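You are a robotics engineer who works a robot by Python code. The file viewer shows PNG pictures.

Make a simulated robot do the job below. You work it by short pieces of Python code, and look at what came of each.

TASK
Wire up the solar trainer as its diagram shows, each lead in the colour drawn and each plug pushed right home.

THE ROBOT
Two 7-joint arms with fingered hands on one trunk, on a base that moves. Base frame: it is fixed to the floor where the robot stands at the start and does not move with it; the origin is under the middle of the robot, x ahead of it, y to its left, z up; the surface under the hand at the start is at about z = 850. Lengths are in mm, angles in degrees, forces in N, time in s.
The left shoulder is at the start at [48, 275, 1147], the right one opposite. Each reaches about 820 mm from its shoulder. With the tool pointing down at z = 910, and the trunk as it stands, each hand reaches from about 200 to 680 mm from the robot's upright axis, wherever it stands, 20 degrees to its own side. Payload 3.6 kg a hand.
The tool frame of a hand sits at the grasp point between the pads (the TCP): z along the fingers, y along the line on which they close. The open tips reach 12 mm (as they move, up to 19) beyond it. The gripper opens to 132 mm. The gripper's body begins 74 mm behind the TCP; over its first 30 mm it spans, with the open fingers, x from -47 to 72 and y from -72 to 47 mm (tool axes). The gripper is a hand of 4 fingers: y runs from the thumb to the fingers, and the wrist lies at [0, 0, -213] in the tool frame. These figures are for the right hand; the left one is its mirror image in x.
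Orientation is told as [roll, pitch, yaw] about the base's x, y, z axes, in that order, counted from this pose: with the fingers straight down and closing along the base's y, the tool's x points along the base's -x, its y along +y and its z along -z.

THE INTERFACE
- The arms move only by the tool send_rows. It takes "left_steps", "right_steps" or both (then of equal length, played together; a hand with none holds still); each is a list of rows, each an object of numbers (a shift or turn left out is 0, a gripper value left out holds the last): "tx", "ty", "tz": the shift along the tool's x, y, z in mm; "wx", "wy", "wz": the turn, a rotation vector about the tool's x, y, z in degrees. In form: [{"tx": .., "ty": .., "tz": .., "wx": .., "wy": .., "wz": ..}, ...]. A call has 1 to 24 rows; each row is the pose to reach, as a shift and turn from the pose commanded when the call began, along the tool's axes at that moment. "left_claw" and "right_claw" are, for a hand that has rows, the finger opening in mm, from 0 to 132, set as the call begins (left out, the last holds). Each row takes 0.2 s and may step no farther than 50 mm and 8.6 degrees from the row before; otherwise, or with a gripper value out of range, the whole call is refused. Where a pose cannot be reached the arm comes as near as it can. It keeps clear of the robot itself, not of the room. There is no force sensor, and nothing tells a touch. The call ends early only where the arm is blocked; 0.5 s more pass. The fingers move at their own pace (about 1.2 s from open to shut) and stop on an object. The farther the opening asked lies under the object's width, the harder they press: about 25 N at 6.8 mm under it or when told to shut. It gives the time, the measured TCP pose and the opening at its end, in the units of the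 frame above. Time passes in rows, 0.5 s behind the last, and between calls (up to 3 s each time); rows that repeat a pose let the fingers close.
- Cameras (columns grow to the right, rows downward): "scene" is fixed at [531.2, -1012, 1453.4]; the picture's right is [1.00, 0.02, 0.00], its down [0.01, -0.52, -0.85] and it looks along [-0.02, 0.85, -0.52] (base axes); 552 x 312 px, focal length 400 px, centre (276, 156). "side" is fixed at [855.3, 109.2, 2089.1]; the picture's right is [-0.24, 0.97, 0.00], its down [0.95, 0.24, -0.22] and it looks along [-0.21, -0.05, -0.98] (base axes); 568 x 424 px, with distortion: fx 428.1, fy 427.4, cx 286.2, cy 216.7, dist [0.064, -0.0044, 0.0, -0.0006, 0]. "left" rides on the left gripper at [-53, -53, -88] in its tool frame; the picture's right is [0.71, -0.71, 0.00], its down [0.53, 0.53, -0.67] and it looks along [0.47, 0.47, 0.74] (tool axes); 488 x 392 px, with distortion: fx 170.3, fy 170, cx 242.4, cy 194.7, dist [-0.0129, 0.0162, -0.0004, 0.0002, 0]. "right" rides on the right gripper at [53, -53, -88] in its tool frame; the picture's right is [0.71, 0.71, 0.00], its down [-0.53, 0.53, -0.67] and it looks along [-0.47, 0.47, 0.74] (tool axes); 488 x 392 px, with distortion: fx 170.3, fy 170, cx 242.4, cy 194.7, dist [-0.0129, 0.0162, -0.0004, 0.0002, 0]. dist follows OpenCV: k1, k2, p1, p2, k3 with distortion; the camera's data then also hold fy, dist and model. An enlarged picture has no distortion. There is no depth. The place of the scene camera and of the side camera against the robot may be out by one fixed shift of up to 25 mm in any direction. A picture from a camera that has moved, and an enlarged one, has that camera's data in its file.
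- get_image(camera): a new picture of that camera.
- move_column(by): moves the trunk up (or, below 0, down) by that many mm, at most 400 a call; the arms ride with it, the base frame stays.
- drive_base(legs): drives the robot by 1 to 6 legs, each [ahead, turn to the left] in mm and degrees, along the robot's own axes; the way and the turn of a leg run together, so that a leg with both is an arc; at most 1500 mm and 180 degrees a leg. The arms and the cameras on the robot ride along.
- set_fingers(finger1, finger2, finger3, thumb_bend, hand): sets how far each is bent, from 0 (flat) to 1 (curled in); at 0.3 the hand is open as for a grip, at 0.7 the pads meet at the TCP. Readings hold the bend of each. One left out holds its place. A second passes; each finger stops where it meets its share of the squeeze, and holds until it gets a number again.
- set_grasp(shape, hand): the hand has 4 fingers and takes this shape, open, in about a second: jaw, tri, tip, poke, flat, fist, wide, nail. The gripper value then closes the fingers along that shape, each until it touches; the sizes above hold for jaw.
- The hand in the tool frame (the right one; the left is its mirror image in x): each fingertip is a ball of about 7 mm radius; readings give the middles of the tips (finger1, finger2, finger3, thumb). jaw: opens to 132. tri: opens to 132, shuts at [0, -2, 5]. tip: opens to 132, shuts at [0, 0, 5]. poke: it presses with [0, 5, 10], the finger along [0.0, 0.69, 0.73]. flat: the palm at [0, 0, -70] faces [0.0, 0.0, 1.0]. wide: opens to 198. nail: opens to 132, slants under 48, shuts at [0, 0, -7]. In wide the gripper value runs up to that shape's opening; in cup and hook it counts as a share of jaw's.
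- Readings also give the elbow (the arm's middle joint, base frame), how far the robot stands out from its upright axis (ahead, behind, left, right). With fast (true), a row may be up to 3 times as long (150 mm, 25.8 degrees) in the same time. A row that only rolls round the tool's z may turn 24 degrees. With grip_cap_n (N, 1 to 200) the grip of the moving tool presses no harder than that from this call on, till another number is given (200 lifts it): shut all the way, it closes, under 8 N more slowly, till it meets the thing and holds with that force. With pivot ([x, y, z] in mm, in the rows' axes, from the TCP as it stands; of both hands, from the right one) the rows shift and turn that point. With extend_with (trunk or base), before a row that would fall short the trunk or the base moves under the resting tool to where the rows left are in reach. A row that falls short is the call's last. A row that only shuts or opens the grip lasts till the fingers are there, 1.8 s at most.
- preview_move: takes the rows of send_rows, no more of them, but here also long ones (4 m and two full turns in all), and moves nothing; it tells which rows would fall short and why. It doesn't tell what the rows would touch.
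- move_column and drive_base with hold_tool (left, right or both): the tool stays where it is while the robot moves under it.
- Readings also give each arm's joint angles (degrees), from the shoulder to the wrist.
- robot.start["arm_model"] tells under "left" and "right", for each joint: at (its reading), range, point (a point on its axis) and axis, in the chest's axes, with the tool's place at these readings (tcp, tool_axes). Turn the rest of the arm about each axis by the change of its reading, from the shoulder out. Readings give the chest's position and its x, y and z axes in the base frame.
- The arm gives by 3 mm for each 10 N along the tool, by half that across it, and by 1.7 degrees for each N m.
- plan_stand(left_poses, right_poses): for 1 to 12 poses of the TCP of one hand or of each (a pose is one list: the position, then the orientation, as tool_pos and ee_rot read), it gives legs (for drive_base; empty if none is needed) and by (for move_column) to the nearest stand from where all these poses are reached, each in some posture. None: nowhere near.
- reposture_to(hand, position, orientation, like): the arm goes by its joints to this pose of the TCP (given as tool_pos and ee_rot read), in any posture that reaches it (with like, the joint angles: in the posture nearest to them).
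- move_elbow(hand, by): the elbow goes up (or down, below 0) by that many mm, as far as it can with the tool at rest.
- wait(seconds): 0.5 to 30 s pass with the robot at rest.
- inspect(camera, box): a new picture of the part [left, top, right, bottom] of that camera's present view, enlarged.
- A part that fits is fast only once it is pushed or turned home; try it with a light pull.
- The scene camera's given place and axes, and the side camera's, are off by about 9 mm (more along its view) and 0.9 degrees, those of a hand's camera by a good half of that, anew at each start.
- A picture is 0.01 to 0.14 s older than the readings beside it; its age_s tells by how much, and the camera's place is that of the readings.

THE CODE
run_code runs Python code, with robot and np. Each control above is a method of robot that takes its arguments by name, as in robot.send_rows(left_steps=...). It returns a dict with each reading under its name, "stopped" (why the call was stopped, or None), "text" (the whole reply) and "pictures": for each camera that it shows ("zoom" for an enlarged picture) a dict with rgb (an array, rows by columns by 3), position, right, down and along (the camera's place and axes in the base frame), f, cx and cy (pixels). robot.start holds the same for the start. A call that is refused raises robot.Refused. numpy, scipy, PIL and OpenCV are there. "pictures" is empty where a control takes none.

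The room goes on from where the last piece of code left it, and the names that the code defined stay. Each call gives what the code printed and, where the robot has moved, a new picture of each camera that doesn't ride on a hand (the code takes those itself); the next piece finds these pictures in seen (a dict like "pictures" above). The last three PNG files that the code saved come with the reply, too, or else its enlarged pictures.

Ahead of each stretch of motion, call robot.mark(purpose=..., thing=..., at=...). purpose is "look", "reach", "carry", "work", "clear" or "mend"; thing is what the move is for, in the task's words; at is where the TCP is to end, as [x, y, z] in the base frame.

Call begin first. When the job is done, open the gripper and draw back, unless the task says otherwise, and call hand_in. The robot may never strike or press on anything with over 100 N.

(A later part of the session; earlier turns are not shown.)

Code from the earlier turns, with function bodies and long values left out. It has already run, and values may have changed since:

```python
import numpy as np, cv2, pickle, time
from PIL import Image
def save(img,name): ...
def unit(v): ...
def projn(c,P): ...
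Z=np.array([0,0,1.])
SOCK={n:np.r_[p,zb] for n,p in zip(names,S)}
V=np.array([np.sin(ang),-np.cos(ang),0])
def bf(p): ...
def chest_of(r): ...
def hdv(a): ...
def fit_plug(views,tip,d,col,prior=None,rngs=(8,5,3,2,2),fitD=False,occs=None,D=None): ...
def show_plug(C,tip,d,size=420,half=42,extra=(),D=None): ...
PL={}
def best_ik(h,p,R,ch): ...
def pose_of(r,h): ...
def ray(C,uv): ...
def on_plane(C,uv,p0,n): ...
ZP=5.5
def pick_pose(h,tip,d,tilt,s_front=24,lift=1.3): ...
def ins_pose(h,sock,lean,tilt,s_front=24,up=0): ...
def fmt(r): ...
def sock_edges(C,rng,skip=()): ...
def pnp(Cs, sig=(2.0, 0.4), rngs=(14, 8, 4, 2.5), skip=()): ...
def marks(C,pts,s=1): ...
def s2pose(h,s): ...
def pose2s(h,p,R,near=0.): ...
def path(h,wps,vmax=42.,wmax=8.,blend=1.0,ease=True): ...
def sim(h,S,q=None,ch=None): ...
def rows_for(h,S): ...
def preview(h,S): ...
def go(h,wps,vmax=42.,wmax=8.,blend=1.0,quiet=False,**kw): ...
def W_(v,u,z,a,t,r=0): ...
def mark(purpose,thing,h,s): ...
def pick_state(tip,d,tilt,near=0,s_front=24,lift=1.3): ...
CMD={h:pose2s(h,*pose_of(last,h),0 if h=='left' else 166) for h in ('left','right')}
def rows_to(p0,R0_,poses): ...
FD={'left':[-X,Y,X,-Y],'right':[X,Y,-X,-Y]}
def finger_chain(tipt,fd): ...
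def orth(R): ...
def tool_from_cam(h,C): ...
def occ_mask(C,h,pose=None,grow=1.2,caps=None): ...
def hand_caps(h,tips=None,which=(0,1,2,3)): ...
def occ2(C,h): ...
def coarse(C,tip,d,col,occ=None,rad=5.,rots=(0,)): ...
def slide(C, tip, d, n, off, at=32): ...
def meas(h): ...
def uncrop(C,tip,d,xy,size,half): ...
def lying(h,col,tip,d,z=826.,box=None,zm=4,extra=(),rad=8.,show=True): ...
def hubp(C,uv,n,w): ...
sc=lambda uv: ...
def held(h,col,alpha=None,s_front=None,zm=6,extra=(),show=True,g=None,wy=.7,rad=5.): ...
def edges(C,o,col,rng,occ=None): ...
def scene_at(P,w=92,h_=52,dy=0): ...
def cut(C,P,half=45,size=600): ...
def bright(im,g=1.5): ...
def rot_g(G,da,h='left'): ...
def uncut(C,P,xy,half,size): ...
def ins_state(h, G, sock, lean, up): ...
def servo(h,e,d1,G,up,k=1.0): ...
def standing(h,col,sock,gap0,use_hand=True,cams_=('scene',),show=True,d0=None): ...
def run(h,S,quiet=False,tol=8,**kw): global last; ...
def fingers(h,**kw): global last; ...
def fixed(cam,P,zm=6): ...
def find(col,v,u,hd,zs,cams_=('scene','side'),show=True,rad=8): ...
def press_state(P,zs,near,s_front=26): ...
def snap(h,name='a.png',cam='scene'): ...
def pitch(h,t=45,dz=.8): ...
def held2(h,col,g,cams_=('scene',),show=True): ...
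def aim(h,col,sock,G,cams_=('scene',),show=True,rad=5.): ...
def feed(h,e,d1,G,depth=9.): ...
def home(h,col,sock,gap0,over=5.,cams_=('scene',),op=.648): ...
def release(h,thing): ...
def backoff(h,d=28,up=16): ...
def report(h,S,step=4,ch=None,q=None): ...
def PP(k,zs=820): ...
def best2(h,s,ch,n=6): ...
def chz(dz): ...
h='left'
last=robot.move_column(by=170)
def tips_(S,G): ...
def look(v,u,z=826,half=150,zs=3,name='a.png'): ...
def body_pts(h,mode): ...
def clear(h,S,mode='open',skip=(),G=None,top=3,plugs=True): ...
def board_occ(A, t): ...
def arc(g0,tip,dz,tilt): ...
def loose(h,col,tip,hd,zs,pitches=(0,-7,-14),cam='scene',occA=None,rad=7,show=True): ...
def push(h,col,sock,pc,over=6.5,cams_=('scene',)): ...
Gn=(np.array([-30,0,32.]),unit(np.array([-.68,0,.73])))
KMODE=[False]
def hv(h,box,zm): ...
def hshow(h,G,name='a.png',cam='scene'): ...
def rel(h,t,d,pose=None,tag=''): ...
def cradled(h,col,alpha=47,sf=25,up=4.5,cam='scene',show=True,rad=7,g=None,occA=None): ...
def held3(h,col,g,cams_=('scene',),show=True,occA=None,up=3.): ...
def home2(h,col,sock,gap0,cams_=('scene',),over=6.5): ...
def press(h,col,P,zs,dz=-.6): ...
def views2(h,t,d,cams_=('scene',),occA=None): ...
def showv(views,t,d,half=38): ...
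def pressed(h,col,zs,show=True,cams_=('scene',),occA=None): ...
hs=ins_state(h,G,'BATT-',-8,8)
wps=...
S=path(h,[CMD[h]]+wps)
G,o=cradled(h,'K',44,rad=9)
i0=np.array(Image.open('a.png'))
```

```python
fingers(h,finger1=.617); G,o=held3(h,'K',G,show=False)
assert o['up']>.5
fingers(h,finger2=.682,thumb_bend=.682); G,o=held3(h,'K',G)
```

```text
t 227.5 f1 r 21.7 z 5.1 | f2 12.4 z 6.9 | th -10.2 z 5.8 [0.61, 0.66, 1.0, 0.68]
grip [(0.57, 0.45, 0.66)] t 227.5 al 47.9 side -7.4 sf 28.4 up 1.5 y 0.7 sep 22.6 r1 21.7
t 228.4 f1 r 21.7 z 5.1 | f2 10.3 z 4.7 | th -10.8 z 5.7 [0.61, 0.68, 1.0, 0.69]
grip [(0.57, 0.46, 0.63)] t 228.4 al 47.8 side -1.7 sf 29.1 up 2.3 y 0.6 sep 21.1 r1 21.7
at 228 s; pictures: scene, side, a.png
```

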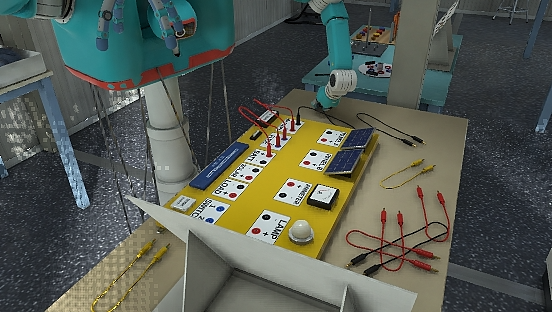

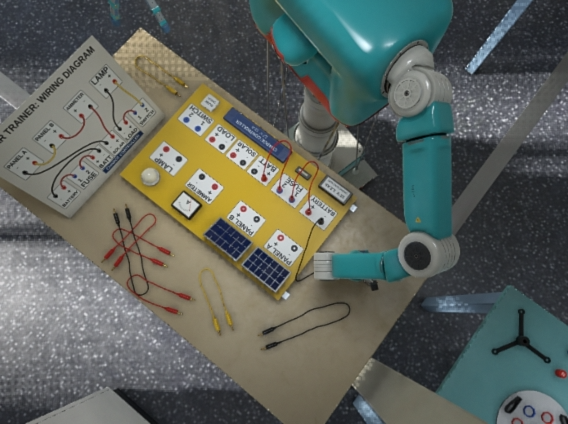

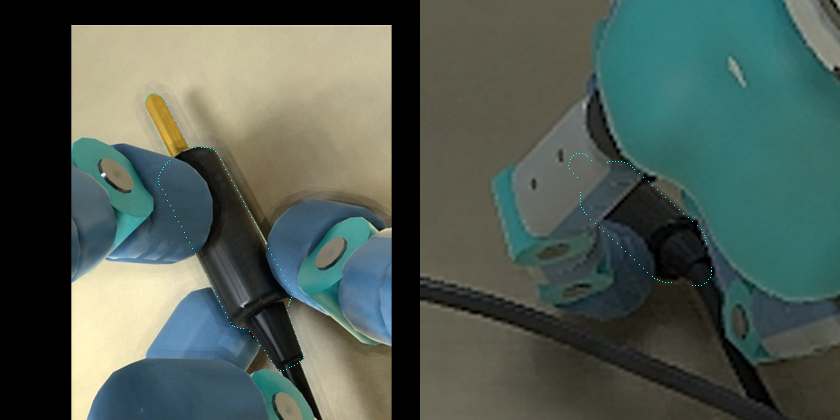

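```python
for ln in (-25,-10,0,12,25):
    s=ins_state(h,G,'BATT-',ln,8); r=best2(h,s,chest_of(last)); s0=s.copy(); s0[:3]=SOCK['BATT-']+Z*36; s0[5]=0
    print(ln,r[0].round(),round(r[2]),clear(h,[s,s-[0,0,16,0,0,0],s0],'open',skip=('board','table'),top=2))
hs=ins_state(h,G,'BATT-',-10,8)
wps=[W_(484,580,880,130,33),W_(500,540,1010,85,-15),W_(450,390,1120,25,-42),W_(405,190,1140,-4,-43),W_(435,128,1040,-10,-43),hs+[0,0,30,0,0,0],hs]
S=path(h,[CMD[h]]+wps); _=report(h,S,0); print(preview(h,S[:24]), clear(h,S[1:],'grip',G=G,top=4))
```

```text
-25 [  75.   12. -100.   60.  -59.   88.  -44.] 27 [(8.5, 'BATT+', 1, 'c5'), (62.1, 'F2', 1, 'c4')]
-10 [ 70.  19. -94.  66. -61.  84. -32.] 31 [(2.9, 'BATT+', 1, 'c5'), (56.2, 'F2', 2, 'c4')]
0 [ 67.  23. -89.  71. -63.  81. -24.] 34 [(-0.8, 'BATT+', 1, 'c4'), (50.5, 'F2', 2, 'c3')]
12 [ 62.  28. -83.  77. -66.  76. -13.] 39 [(-4.6, 'BATT+', 2, 'c4'), (43.5, 'F2', 2, 'c3')]
25 [ 55.  33. -75.  84. -72.  72.  -1.] 43 [(-3.3, 'BATT+', 2, 'c4'), (39.2, 'F2', 2, 'c3')]
rows 30 max err 0.0 min margin 13
every row is in reach [(8.0, 'board', 28, 'pin'), (15.4, 'BATT+', 28, 'c5'), (38.0, 'table', 28, 'pin'), (65.6, 'F2', 28, 'c4')]
at 228 s; pictures: scene, side
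```

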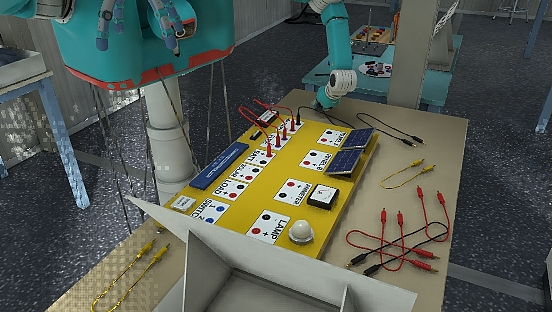

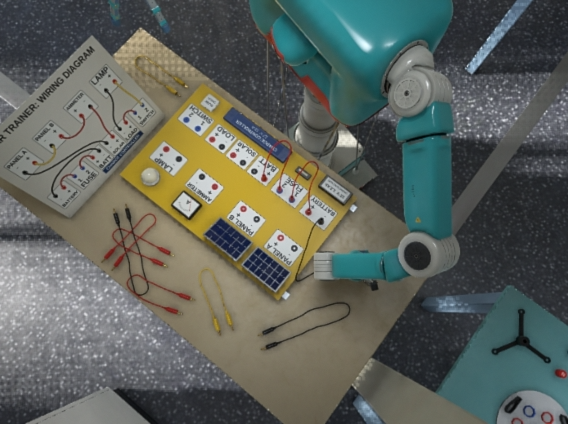

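```python
hs=ins_state(h,G,'BATT-',-8,8)
wps=[W_(484,580,880,130,33),W_(500,540,1010,85,-15),W_(450,390,1120,25,-42),W_(405,190,1140,-4,-43),W_(435,126,1040,-8,-43),hs+[0,0,30,0,0,0],hs]
mark('carry','black lead to BATT -',h,hs)
go(h,wps)
e,d1,G,views=aim(h,'K','BATT-',G); _=rel(h,SOCK['BATT-']+e,d1)
look(460,270,z=900,half=170,name='b.png')
```

```text
t 231.9 at [ 469.7  456.2 1075.7] [ 50.6 -30.5   0.2] err [-1.6  2.2  2.6] q [ 57 111 -78 128 -52  64 -10]
t 236.1 at [477.6 138.5 904.6] [ -8.2 -42.5   1.5] err [-0.3  1.2  2.1] q [ 68  20 -89  67 -64  86 -30]
t 236.1 pnp [ 1.2 -1.5 -0.4] 2 | tip-socket [-0.43 -0.19  8.8 ] lean [-0.1  0.8] [(0.89, 0.44, 0.77), (0.73, 0.14, 0.0)] | in hand [-32.1  -0.4  37. ] shift [-0.6  0.6 -0.1] off [-2.2  0.1 -2. ]
 t 236.1 al 47.7 side -0.8 sf 29.8 up 2.6 y -1.8 sep 20.4 r1 21.7
at 236 s; pictures: scene, side, a.png, b.png
```

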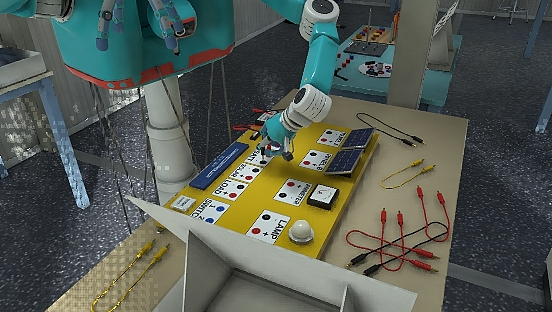

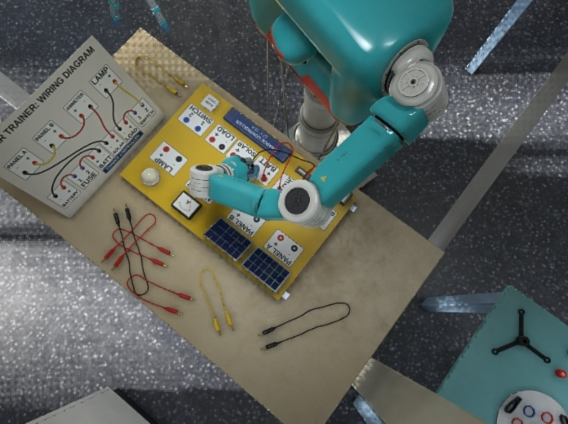

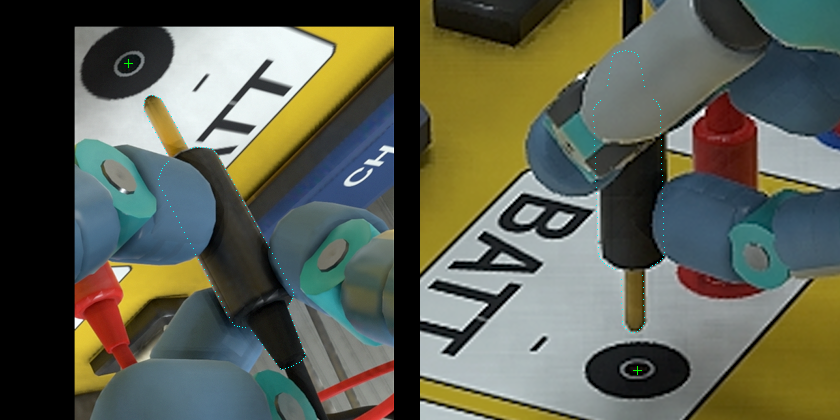

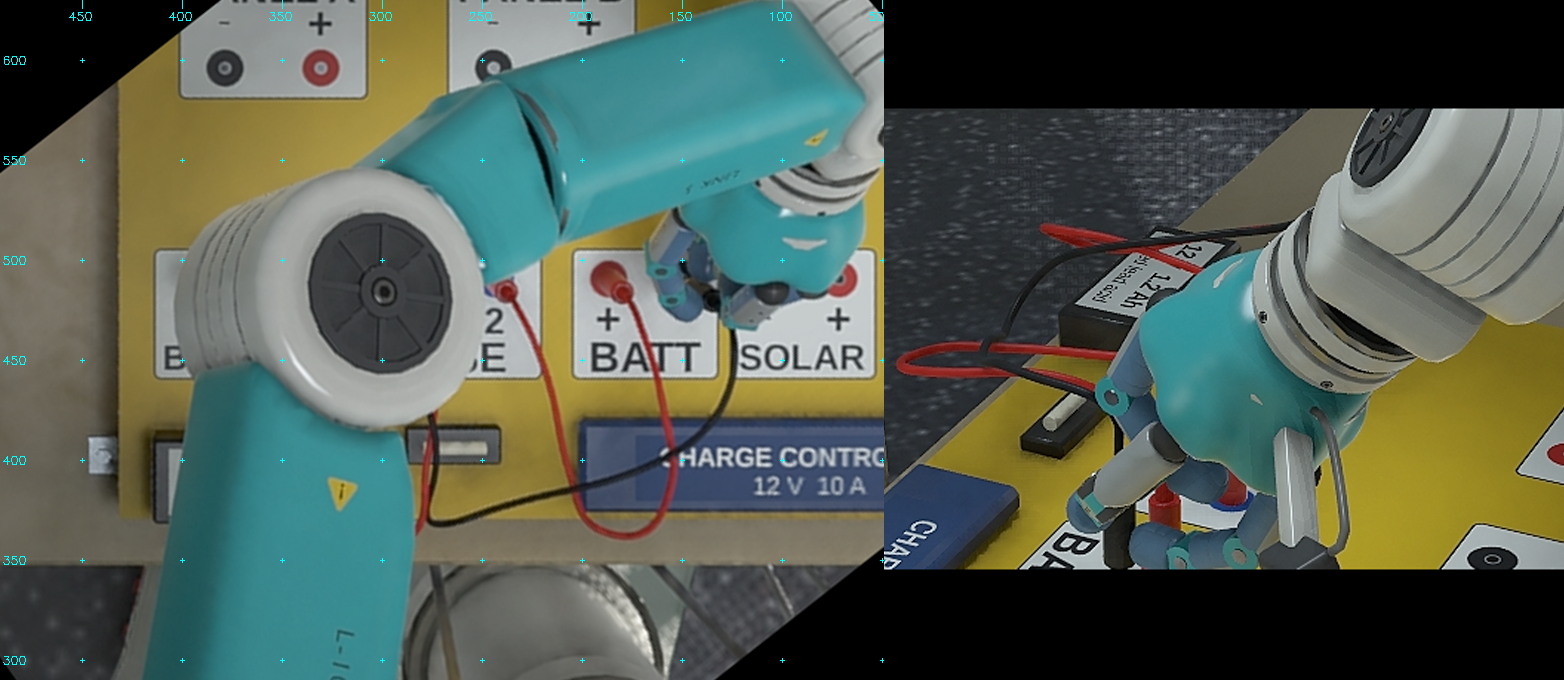

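```python
mark('work','black plug into BATT -',h,hs-[0,0,17,0,0,0])
feed(h,e,d1,G,depth=8.); t1,d1,gap,_=standing(h,'K','BATT-',10)
assert gap<11.5
gap=home2(h,'K','BATT-',gap)
```

```text
t 237.6 at [477.1 138.7 887.2] [ -8.  -42.3   0.7] err [-1.2  0.7  1.5] q [ 66  19 -90  65 -65  85 -32]
t 237.6 BATT- gap 10.95 lean [ 1.81 -1.2 ] [(0.38, 0.46, 0.71), (0.43, 0.39, 0.0)] pinch rel. socket [-2.23 -0.31 38.47]
t 238.5 f1 r 29.8 z 5.1 | f2 16.5 z 4.7 | th -17.0 z 5.2 [0.56, 0.64, 1.0, 0.64]
t 238.5 BATT- gap 11.00 lean [ 3.97 -1.17] [(0.21, 0.8, 0.58), (0.37, 0.59, 0.0)] pinch rel. socket [-1.9   0.52 37.28]
t 239.5 BATT- gap 11.06 lean [ 4.23 -1.43] [(0.35, 0.71, 0.75), (0.42, 0.79, 0.0)] pinch rel. socket [ 3.79 -1.16 49.64]
tips off the shoulder place [-0.05  0.09 -0.1 ]
t 240.5 f1 r 29.8 z 5.1 | f2 9.4 z 4.4 | th -8.6 z 4.9 [0.56, 0.69, 1.0, 0.69]
t 242.8 at [480.5 138.6 889.4] [ -8.2 -42.1  -0.1] err [0.4 0.9 2.3] q [ 66  19 -89  65 -65  84 -32]
t 242.8 BATT- gap -0.47 lean [-2.37  1.86] [(0.04, 0.45, 0.13), (0.05, 0.42, 0.0)] pinch rel. socket [ 0.44  0.29 38.61]
at 243 s; pictures: scene, side, a.png
```

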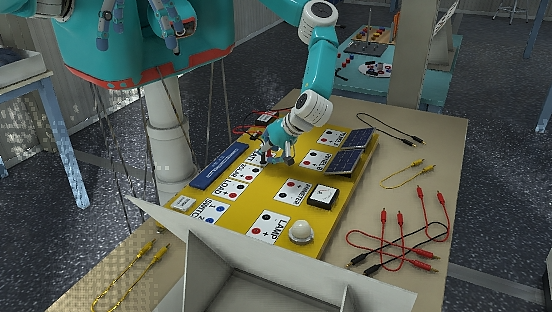

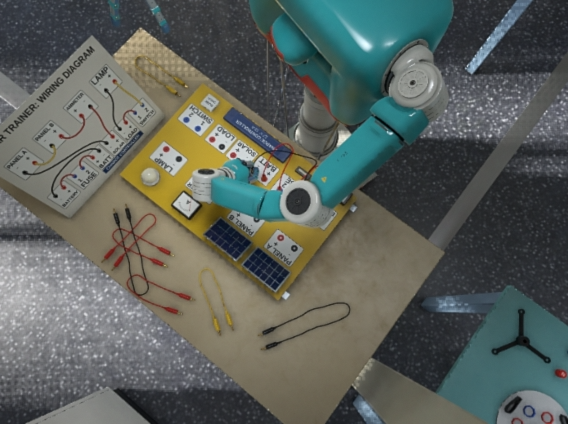

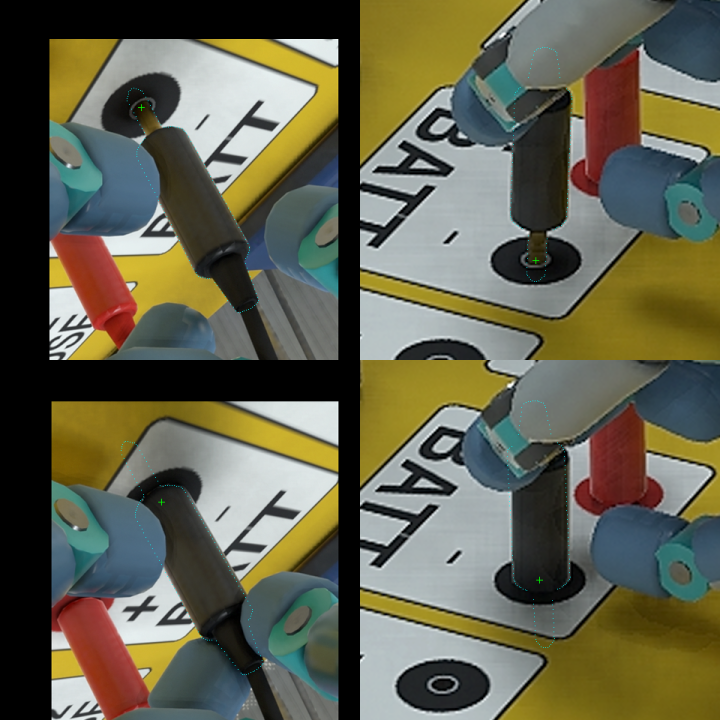

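```python
KMODE[0]=False
t1,d1,gap,_=standing(h,'R','BATT+',0.3,use_hand=True,cams_=('scene',))
i0=np.array(Image.open('a.png'))
C0=dict(robot.get_image(camera=h)['pictures'][h]); ims=[]
for s_ in ('BATT+','F2','F1'):
    c=projn(C0,SOCK[s_]+Z*10); B=hv(h,[c[0]-40,c[1]-33,c[0]+40,c[1]+33],6); ims.append(cut(B,SOCK[s_]+Z*6,16,320))
save(np.vstack([i0,bright(np.hstack(ims),1.3)]),'a.png')
```

```text
t 242.8 BATT+ gap 0.22 lean [ 0.62 -1.37] [(0.0, 0.71, 0.0), (0.0, 0.36, 0.0)] pinch rel. socket [  0.32 -37.86  38.43]
at 243 s; pictures: a.png
```

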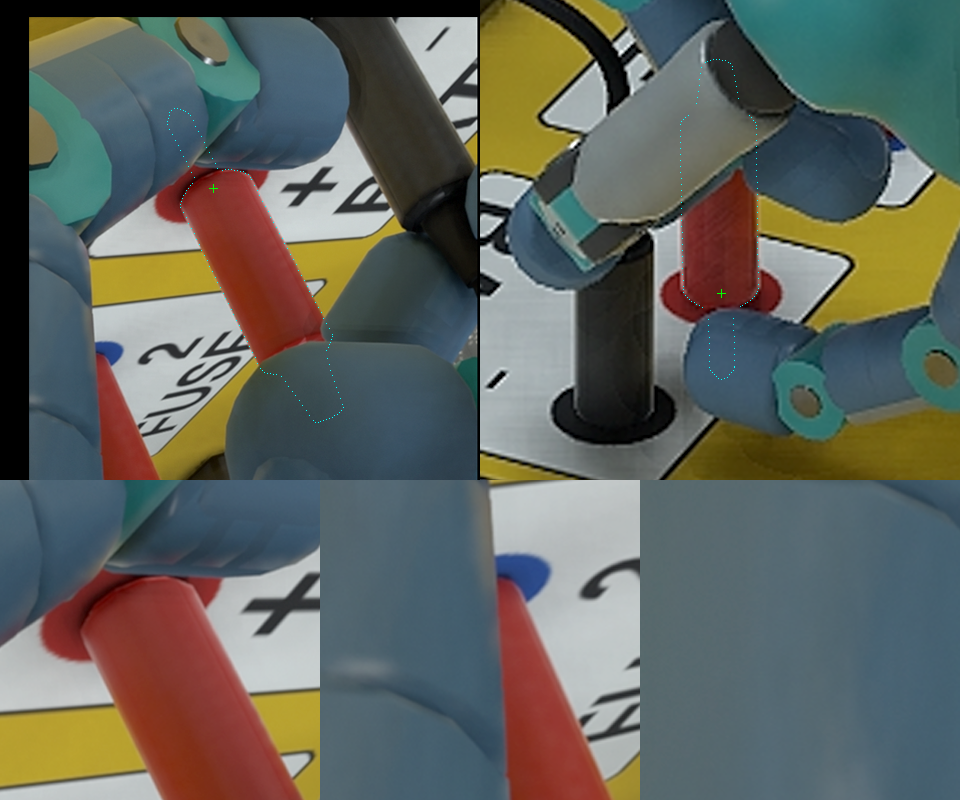

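```python
err=(CMD[h]-meas(h))[:3]; err[2]=-1.3
s1=CMD[h].copy(); s1[:3]=SOCK['BATT+']+Z*39.8+err; s1[3]=18
b1=CMD[h]+np.r_[hdv(-8)*25+Z*4,0,0,0]; b2=s1+np.r_[hdv(18)*25+Z*3,0,0,0]
S=path(h,[CMD[h],b1,b2,s1],vmax=18); print(clear(h,S,'open',skip=('board','table')),len(S))
mark('clear','black plug in BATT -',h,b1)
fingers(h,finger2=.648,thumb_bend=.648)
mark('work','red plug in BATT +, press right home',h,s1)
run(h,S)
t1,d1,gap,(p,R)=standing(h,'R','BATT+',0.4)
pc=p+R[:,2]*ZP; print(bf(pc-SOCK['BATT+']))
```

```text
[(2.0, 'BATT+', 6, 'c5'), (3.8, 'BATT-', 0, 'c11'), (13.4, 'F2', 6, 'c4')] 7
t 243.7 f1 r 29.8 z 5.1 | f2 15.4 z 4.3 | th -17.2 z 6.0 [0.56, 0.64, 1.0, 0.65]
t 245.7 at [479.4 175.5 890.8] [ 17.9 -42.1   0. ] err [-0.2  1.1  2.4] q [ 61  38 -88  86 -63  66 -14]
t 245.7 BATT+ gap 0.24 lean [-1.07  0.07] [(0.0, 0.58, 0.76), (0.0, 0.39, 0.0)] pinch rel. socket [-0.3  -0.78 40.27]
[-0.3  -0.78 40.27]
at 246 s; pictures: scene, side, a.png
```

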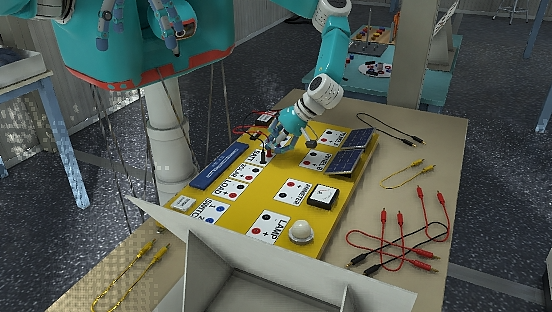

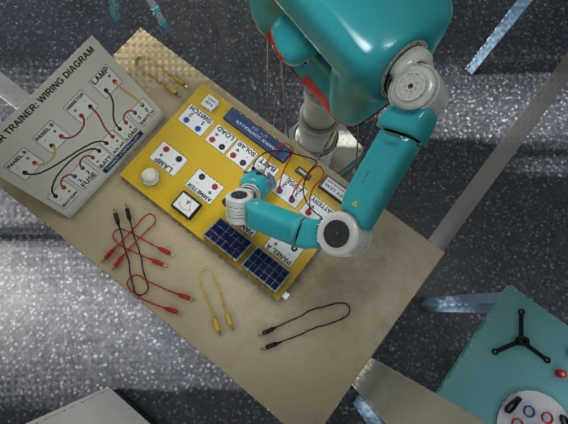

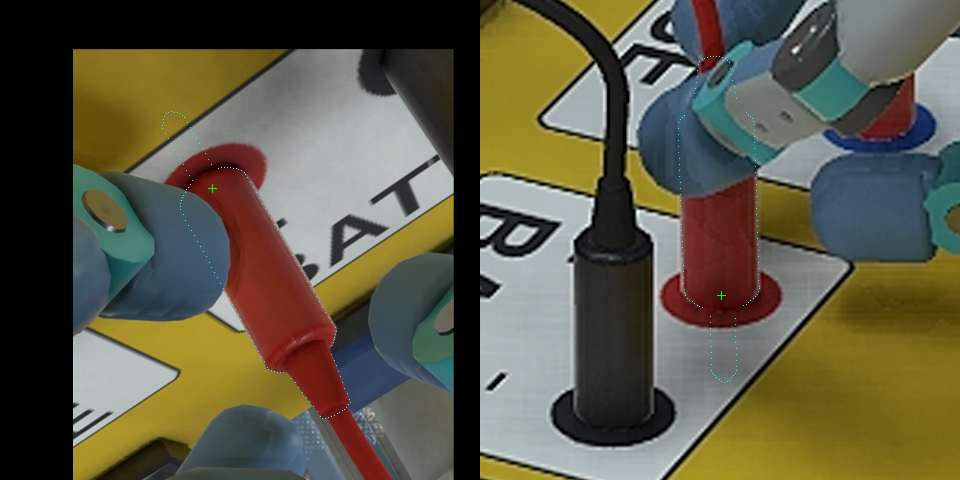

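```python
i0=np.array(Image.open('a.png'))
fingers(h,finger2=.695,thumb_bend=.695)
t1,d1,gap,_=push(h,'R','BATT+',pc,7.0); save(np.vstack([i0,np.array(Image.open('a.png'))]),'a.png')
```

```text
t 246.6 f1 r 29.8 z 5.1 | f2 8.5 z 6.2 | th -8.8 z 6.4 [0.56, 0.69, 1.0, 0.69]
t 248.4 at [480.  175.7 888.1] [ 17.9 -42.1   0. ] err [0.1 0.6 1.3] q [ 61  38 -88  85 -63  66 -14]
t 248.4 BATT+ gap -0.11 lean [-0.07  0.02] [(0.0, 0.5, 0.37), (0.0, 0.6, 0.0)] pinch rel. socket [-0.03  0.48 38.61]
at 248 s; pictures: scene, side, a.png
```

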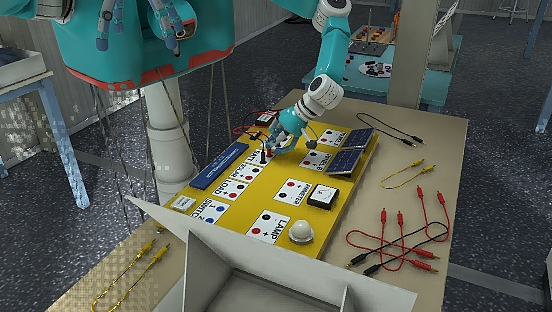

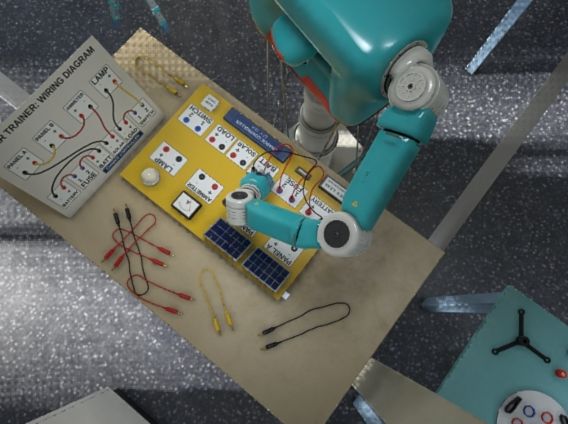

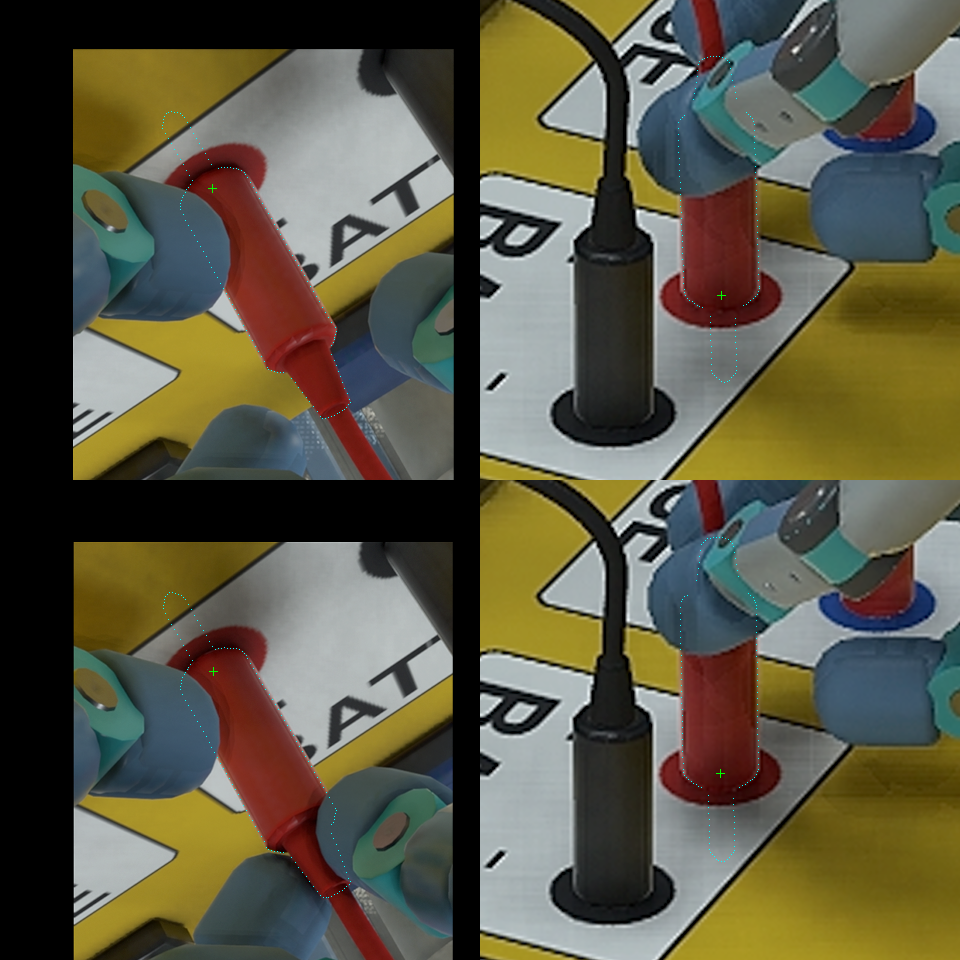

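```python
P=find('Y',878,381,60,820); ch1=chest_of(last)
for dz in (-190,-160,-130):
    ch=(ch1[0]+Z*dz,ch1[1]); out=[]
    def t_(nm,s):
        r=best2(h,s,ch); out.append('%s e%.0f m%.0f j4 %.0f'%(nm,r[1],r[2],r[0][3]))
    for k in ('Y2a','K2a','K2b'):
        g=press_state(PL[k],820,0); t_(k,g); t_(k+'45',g+[0,0,0,0,40,0])
    for s_,ln in (('PA+',40),('PA+',15),('PB-',12),('PA-',25),('SOL-',10),('SOL-',25)): t_(s_+str(ln),ins_state(h,Gn,s_,ln,-8))
    t_('Y2b',W_(820,300,829,10,5))
    print(dz,' | '.join(out))
for s_,ln in (('PA+',60),('PA+',40),('PA+',15),('PB-',12),('PA-',25)):
    s=ins_state(h,Gn,s_,ln,-8); print(s_,ln,clear(h,[s],'grip',skip=('board','table')))
```

```text
found tip [878.01 380.91 825.72] heading 60.0 pitch -0.1 mid z 825.8 [(1.0, 0.98, 0.79), (0.93, 1.0, 1.0)]
-190 Y2a e0 m19 j4 21 | Y2a45 e0 m33 j4 46 | K2a e0 m42 j4 63 | K2a45 e0 m53 j4 91 | K2b e0 m40 j4 48 | K2b45 e0 m63 j4 80 | PA+40 e0 m32 j4 94 | PA+15 e0 m26 j4 85 | PB-12 e0 m27 j4 78 | PA-25 e0 m27 j4 88 | SOL-10 e0 m39 j4 87 | SOL-25 e0 m40 j4 96 | Y2b e0 m40 j4 54
-160 Y2a e2 m9 j4 11 | Y2a45 e0 m36 j4 40 | K2a e0 m44 j4 60 | K2a45 e0 m56 j4 88 | K2b e0 m43 j4 45 | K2b45 e0 m60 j4 77 | PA+40 e0 m39 j4 93 | PA+15 e0 m25 j4 83 | PB-12 e0 m28 j4 76 | PA-25 e0 m29 j4 86 | SOL-10 e0 m37 j4 86 | SOL-25 e0 m48 j4 95 | Y2b e0 m43 j4 52
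-130 Y2a e9 m17 j4 19 | Y2a45 e0 m30 j4 32 | K2a e0 m47 j4 57 | K2a45 e0 m59 j4 85 | K2b e0 m39 j4 41 | K2b45 e0 m56 j4 74 | PA+40 e0 m41 j4 90 | PA+15 e0 m29 j4 81 | PB-12 e0 m28 j4 74 | PA-25 e0 m30 j4 84 | SOL-10 e0 m40 j4 83 | SOL-25 e0 m42 j4 92 | Y2b e0 m45 j4 48
PA+ 60 [(18.5, 'pan2', 0, 'cam'), (24.0, 'pan1', 0, 'cam'), (29.6, 'pan0', 0, 'c0')]
PA+ 40 [(16.0, 'pan0', 0, 'c0'), (16.0, 'pan2', 0, 'cam'), (24.0, 'pan1', 0, 'cam')]
PA+ 15 [(7.6, 'pan0', 0, 'c0'), (16.0, 'pan2', 0, 'cam'), (22.7, 'pan1', 0, 'c0')]
PB- 12 [(7.2, 'pan0', 0, 'c0'), (16.0, 'pan2', 0, 'cam'), (22.0, 'pan1', 0, 'c0')]
PA- 25 [(9.8, 'pan0', 0, 'c0'), (16.0, 'pan2', 0, 'cam'), (24.2, 'pan1', 0, 'cam')]
at 248 s; pictures: b.png
```

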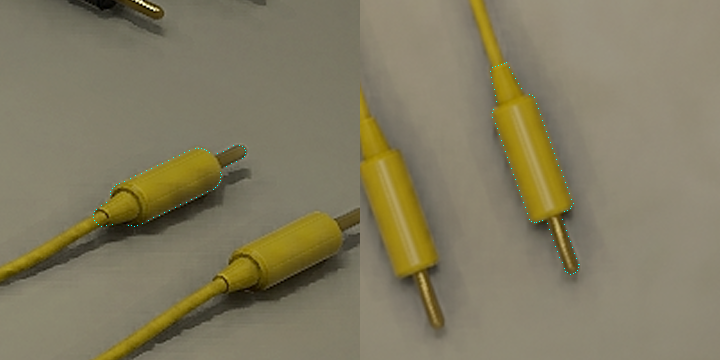

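```python
def column(by):
    global last
    m0={k:pose2s(k,*pose_of(last,k),CMD[k][3]) for k in CMD}
    last=robot.move_column(by=by); print('column',last['stopped'],last['trunk travel left (down, up)'],bf(np.array(last['chest position'])),last['chest axes'][0])
    for k in CMD:
        m1=pose2s(k,*pose_of(last,k),CMD[k][3]); print(k,(m1-m0[k]).round(1)); CMD[k]=CMD[k]+(m1-m0[k])
g=press_state(P,820,40); hov=g+[0,0,24,0,0,0]
top=hov+np.r_[-V*6+Z*(190+14),0,0,0]
wps=[backoff(h,30,18),W_(660,260,1000,38,-20),top]
S=path(h,[CMD[h]]+wps); _=report(h,S,3); print(preview(h,S))
release(h,'red plug in BATT +')
mark('reach','yellow lead for PANEL A + to PANEL B -',h,hov)
go(h,wps)
column(-190); print(bf(CMD[h][:3]),bf(hov[:3]),last['left_joint angles'])
print(preview(h,[hov,g,g+[0,0,0,0,20,0],g+[0,0,0,0,40,0]]))
```

```text
rows 12 max err 0.0 min margin 32
[496 181 897] [ 19. -40.] [ 62  39 -88  85 -63  67 -13] 0.0 elbow [ 544  469 1196] wrist [ 630  226 1064]
[593 227 958] [ 29. -28.] [ 70  50 -86  87 -66  69  -6] 0.0 elbow [ 550  510 1259] wrist [ 684  277 1150]
[ 694  275 1010] [ 42. -15.] [ 77  55 -86  80 -70  72   1] 0.0 elbow [ 551  519 1303] wrist [ 738  314 1220]
[ 804  324 1043] [55. -1.] [ 83  48 -89  56 -76  77   1] 0.0 elbow [ 564  474 1318] wrist [ 806  327 1261]
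[ 851  345 1057] [60.  5.] [ 85  38 -91  34 -79  81  -4] 0.0 elbow [ 570  422 1311] wrist [ 842  328 1274]
every row is in reach
t 249.3 f1 r 38.3 z 6.0 | f2 15.7 z 5.3 | th -17.1 z 4.5 [0.51, 0.64, 1.0, 0.64]
t 252.8 at [ 850.6  345.  1058.3] [59.8  4.7 -0. ] err [-0.5  0.5  1.6] q [ 86  39 -93  34 -77  80  -5]
column None [-380.0, 296.0] [ 159.24  148.16 1103.9 ] [0.7839, -0.619, -0.0474]
left [   0.4    0.1 -188.2    0.     0.     0. ]
right [  -0.4    0.  -189.2    0.     0.     0. ]
[851.33 344.8  868.5 ] [857.01 344.54 852.7 ] [85.9, 43.5, -85.5, 42.4, -83.3, 81.9, -0.4]
every row is in reach
at 256 s; pictures: scene, side
```

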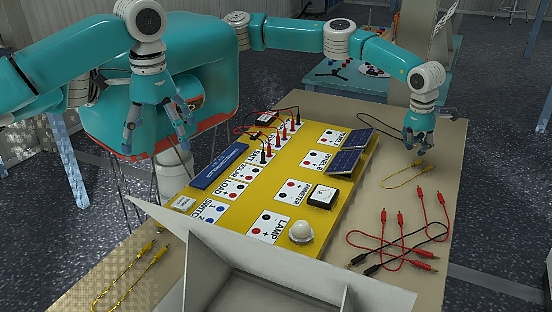

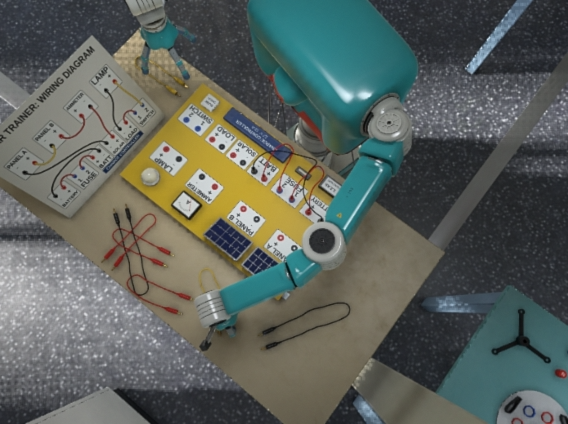

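```python
P0=P
P=lying(h,'Y',P0[0],unit([P0[1][0],P0[1][1],0]),z=826,rad=5); i0=np.array(Image.open('a.png'))
assert np.linalg.norm(P[0]-P0[0])<3
G,o=press(h,'Y',P,820); save(np.hstack([i0,np.array(Image.open('a.png'))]),'a.png')
```

```text
lying: moved [ 0.07 -0.25  0.5 ] heading 60.1 (was 60.0) [(1.0, 1.0, 0.07)]
t 257.6 at [858.  344.2 827.9] [60.2  4.9 -0.1] err [0.4 0.4 1.1] q [ 83  38 -86  34 -84  79  -3]
pressed(14) [(0.29, 0.88, 1.0), (0.0, 0.67, 0.3)] t 257.6 al 21.6 side 0.6 sf 25.8 up 4.3 y -0.0 sep 33.9 r1 37.9
at 258 s; pictures: scene, side, a.png
```

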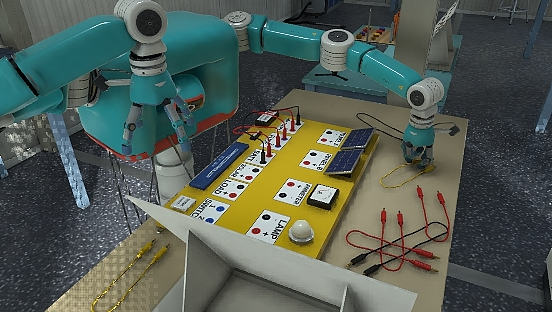

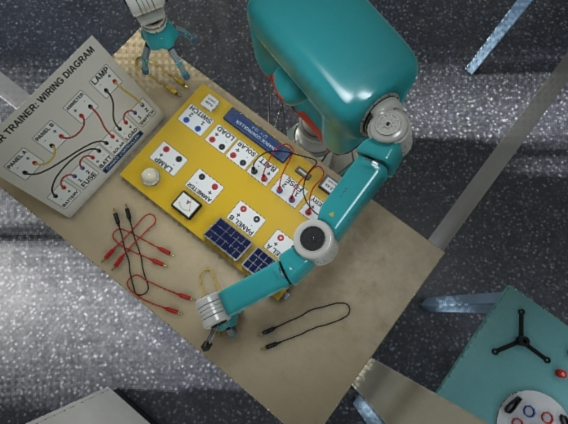

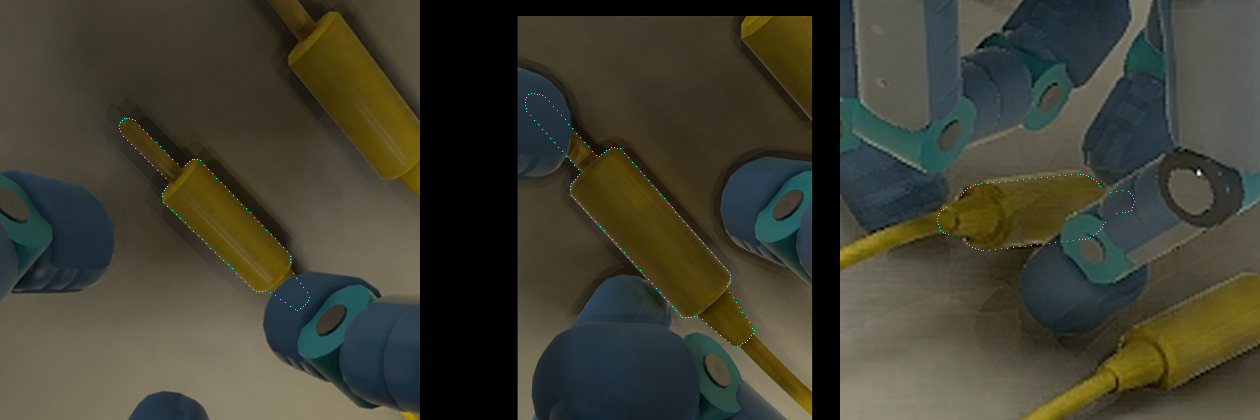

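```python
def f1_for(al,up):
    r=(12.3+2.8)/np.sin(np.radians(max(al,40)+4)); return float(np.clip(.512+(38-r)/150,.605,.620))
def cradle(h,col,zs,lift=2.,tilt=45,fwd=0.,cams_=('scene',),occA=None,wps=None):
    fingers(h,finger2=.677,thumb_bend=.677)
    G,o=pressed(h,col,zs,cams_=cams_,occA=occA)
    assert o['up']>1.8 and 21<o['sf']<29.5 and o['sep']>21.3, 'cradle'
    s=CMD[h].copy(); s[4]=tilt; s[:3]+=Z*lift+hdv(s[3])*fwd
    go(h,wps or [s]); G,o=cradled(h,col,43,cam=cams_[0] if cams_ else None)
    assert o['up']>.5 and 20<o['sf']<30 and 33<o['al']<56 and abs(o['side'])<10, 'pitched'
    return G,o
def close3(h,col,G,o,cams_=('scene',),occA=None):
    fingers(h,finger1=f1_for(o['al'],o['up'])); G,o=held3(h,col,rot_g(G,max(0,45-o['al'])*.7,h),cams_=cams_,occA=occA)
    assert o['up']>.4, 'finger1'
    fingers(h,finger2=.682,thumb_bend=.682); G,o=held3(h,col,G,cams_=cams_,occA=occA)
    return G,o
print(f1_for(40,3),f1_for(43,3),f1_for(48,3))
G,o=cradle(h,'Y',820)
```

```text
0.62 0.62 0.62
t 259.0 f1 r 38.8 z 3.8 | f2 11.2 z 4.9 | th -12.0 z 5.4 [0.51, 0.67, 1.0, 0.67]
pressed(14) [(0.25, 0.32, 0.69), (0.0, 0.28, 0.0)] t 259.0 al 18.3 side 2.2 sf 26.1 up 3.6 y -0.8 sep 23.2 r1 38.8
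t 261.5 at [856.  344.8 828.7] [59.9 44.7  0.1] err [-1.6  1.  -0.1] q [  88   32 -106   52 -111   82   30]
held [(0.71, 0.59, 0.47)] t 261.5 al 44.9 side -3.1 sf 25.5 up -2.7 y 0.3 sep 21.9 r1 36.7
Traceback (most recent call last):
  File "code158", line 17, in <module>
    G,o=cradle(h,'Y',820)
        ~~~~~~^^^^^^^^^^^
  File "code158", line 9, in cradle
    assert o['up']>.5 and 20<o['sf']<30 and 33<o['al']<56 and abs(o['side'])<10, 'pitched'
           ^^^^^^^^^^^^^^^^^^^^^^^^^^^^^^^^^^^^^^^^^^^^^^^^^^^^^^^^^^^^^^^^^^^^
AssertionError: pitched
at 262 s; pictures: scene, side, a.png
```

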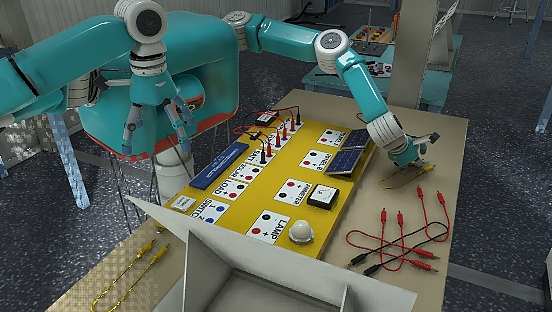

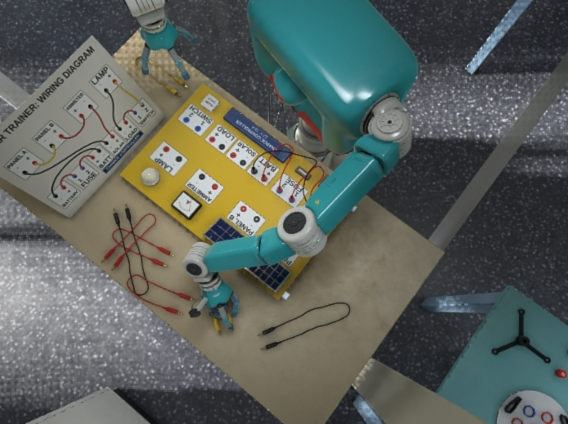

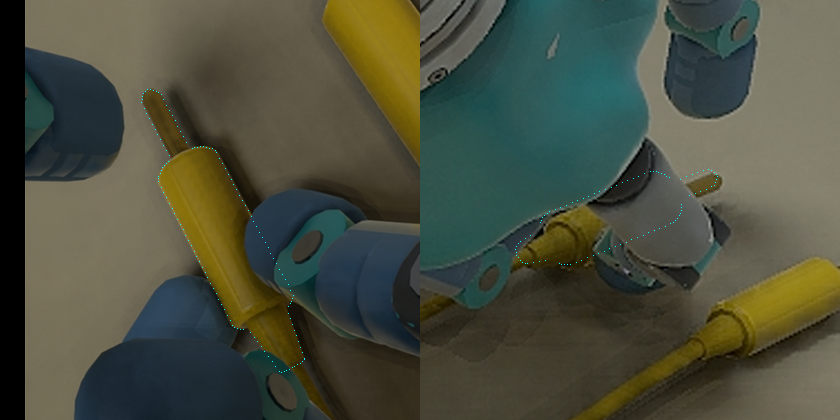

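```python
mark('mend','yellow lead for PANEL A + to PANEL B -',h,g)
fingers(h,finger2=.645,thumb_bend=.645)
p,R=pose_of(last,h); dd=R@G[1]; P=lying(h,'Y',np.r_[(p+R@G[0])[:2],826],unit([dd[0],dd[1],0]),z=826,rad=5)
def press(h,col,P,zs,dz=-.6,cams_=('scene',),occA=None):
    tgt=press_state(P,zs,CMD[h][3]); err=(CMD[h]-meas(h))[:3]; tgt[:2]+=err[:2]; tgt[2]+=np.clip(err[2],-2.5,1.5)*.8+dz
    a=tgt.copy(); a[2]+=7.2
    run(h,list(path(h,[CMD[h],a],vmax=14))+[a*.5+tgt*.5,tgt])
    return pressed(h,col,zs,cams_=cams_,occA=occA)
G,o=press(h,'Y',P,820,dz=-1.4)
```

```text
t 262.7 f1 r 36.7 z 4.9 | f2 17.0 z 5.0 | th -16.9 z 5.0 [0.51, 0.64, 1.0, 0.64]
lying: moved [1.99 4.6  0.15] heading 57.7 (was 60.5) [(0.97, 0.99, 0.51)]
t 265.2 at [855.8 346.4 827.5] [57.8  5.2  0. ] err [ 0.6  1.8 -0.1] q [ 83  40 -86  38 -84  78  -4]
pressed(14) [(0.47, 0.59, 0.62), (0.0, 0.62, 0.64)] t 265.2 al 17.2 side 3.1 sf 20.4 up 1.5 y -2.5 sep 32.6 r1 40.5
at 266 s; pictures: scene, side, a.png
```

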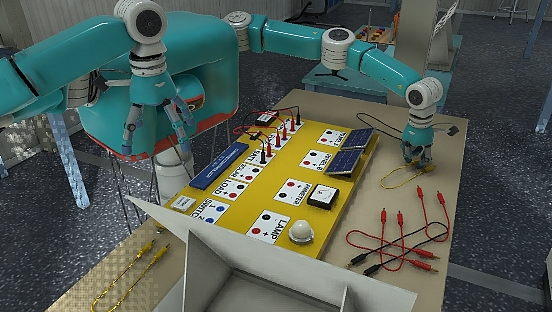

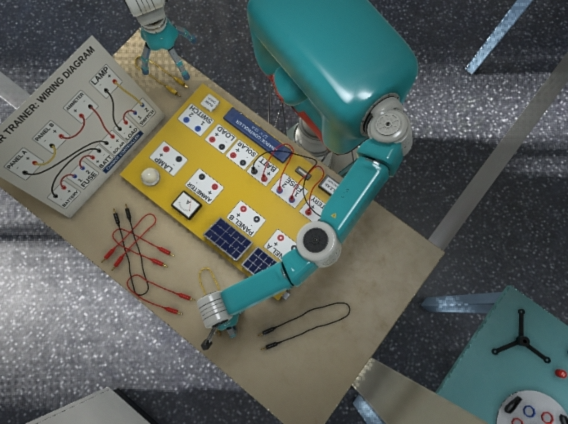

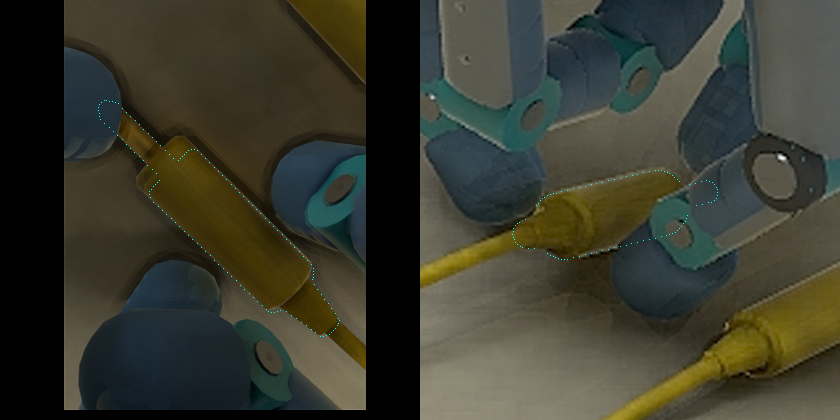

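```python
KMODE[0]=True
G,o=pressed(h,'Y',820); print(last['left_fingertips'])
```

```text
pressed(14) [(0.57, 0.8, 0.96), (0.0, 0.5, 0.36)] t 265.2 al 17.5 side 3.9 sf 21.5 up 1.6 y -3.5 sep 32.6 r1 40.5
[[-40.5, 0.1, 6.5], [0.6, 17.0, 5.0], [-17.0, -0.2, -39.1], [-0.3, -15.6, 5.4]]
at 266 s; pictures: a.png
```

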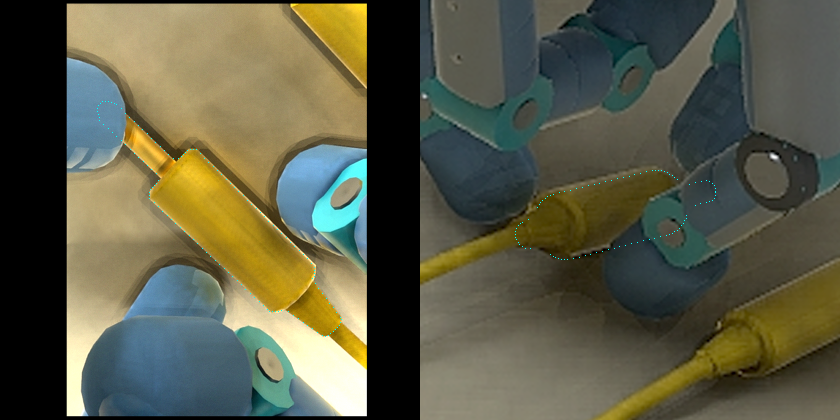

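```python
p,R=pose_of(last,h); dd=R@G[1]; dh=unit([dd[0],dd[1],0]); f=p+R@G[0]-dd*16; P=(np.r_[(f+dh*16)[:2],826],dh)
tgt=press_state(P,820,CMD[h][3],s_front=27); err=(CMD[h]-meas(h))[:3]; tgt[:2]+=err[:2]; tgt[2]=CMD[h][2]-.3; print(bf(tgt[:3]-CMD[h][:3]),tgt[3]-CMD[h][3])
u_=np.r_[0,0,8.,0,0,0]
run(h,[CMD[h]+u_*.9,tgt+u_,tgt+u_*.45,tgt]); G,o=pressed(h,'Y',820)
```

```text
[-0.24 -6.39 -0.3 ] 4.1630620723698115
t 267.2 at [855.9 340.  828.5] [61.8  5.   0.1] err [0.9 1.8 1.2] q [ 83  38 -86  35 -84  79  -1]
pressed(14) [(0.29, 0.78, 0.89), (0.09, 0.0, 0.2)] t 267.2 al 20.6 side 2.5 sf 23.6 up 3.4 y -0.6 sep 32.6 r1 37.5
at 269 s; pictures: scene, side, a.png
```

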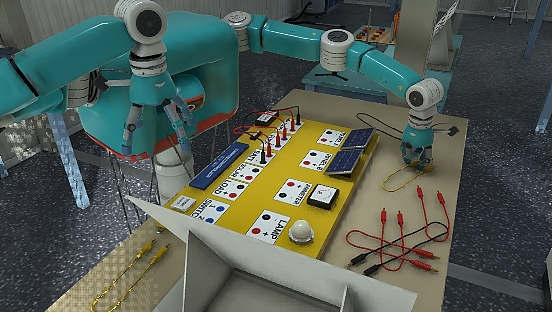

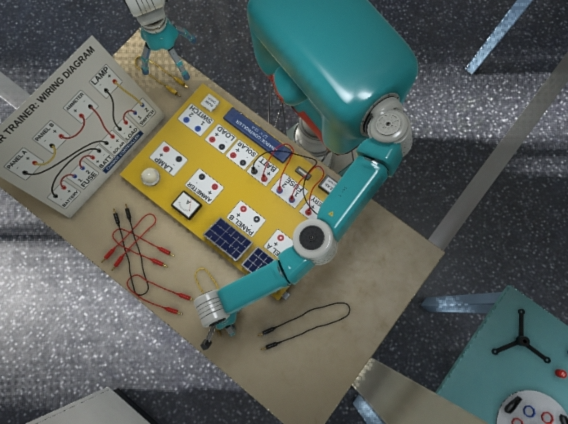

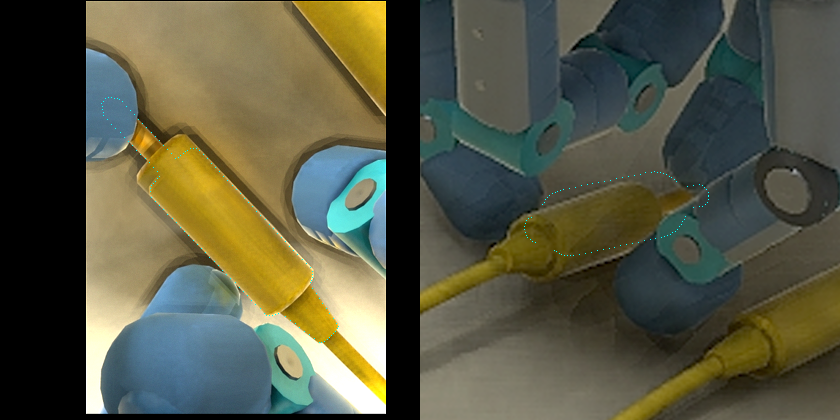

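```python
G,o=pressed(h,'Y',820); print(last['left_fingertips']); i0=np.array(Image.open('a.png')); i1=snap(h,None); save(np.vstack([i0[:,:800],i1]),'a.png')
```

```text
pressed(7) [(0.65, 0.82, 0.88), (0.64, 0.26, 0.36)] t 267.2 al 13.9 side 2.4 sf 18.6 up 0.4 y 1.2 sep 32.6 r1 37.5
[[-37.5, -0.4, 4.7], [0.6, 17.0, 5.0], [-17.0, -0.2, -39.1], [-0.3, -15.6, 5.4]]
at 270 s; pictures: a.png
```

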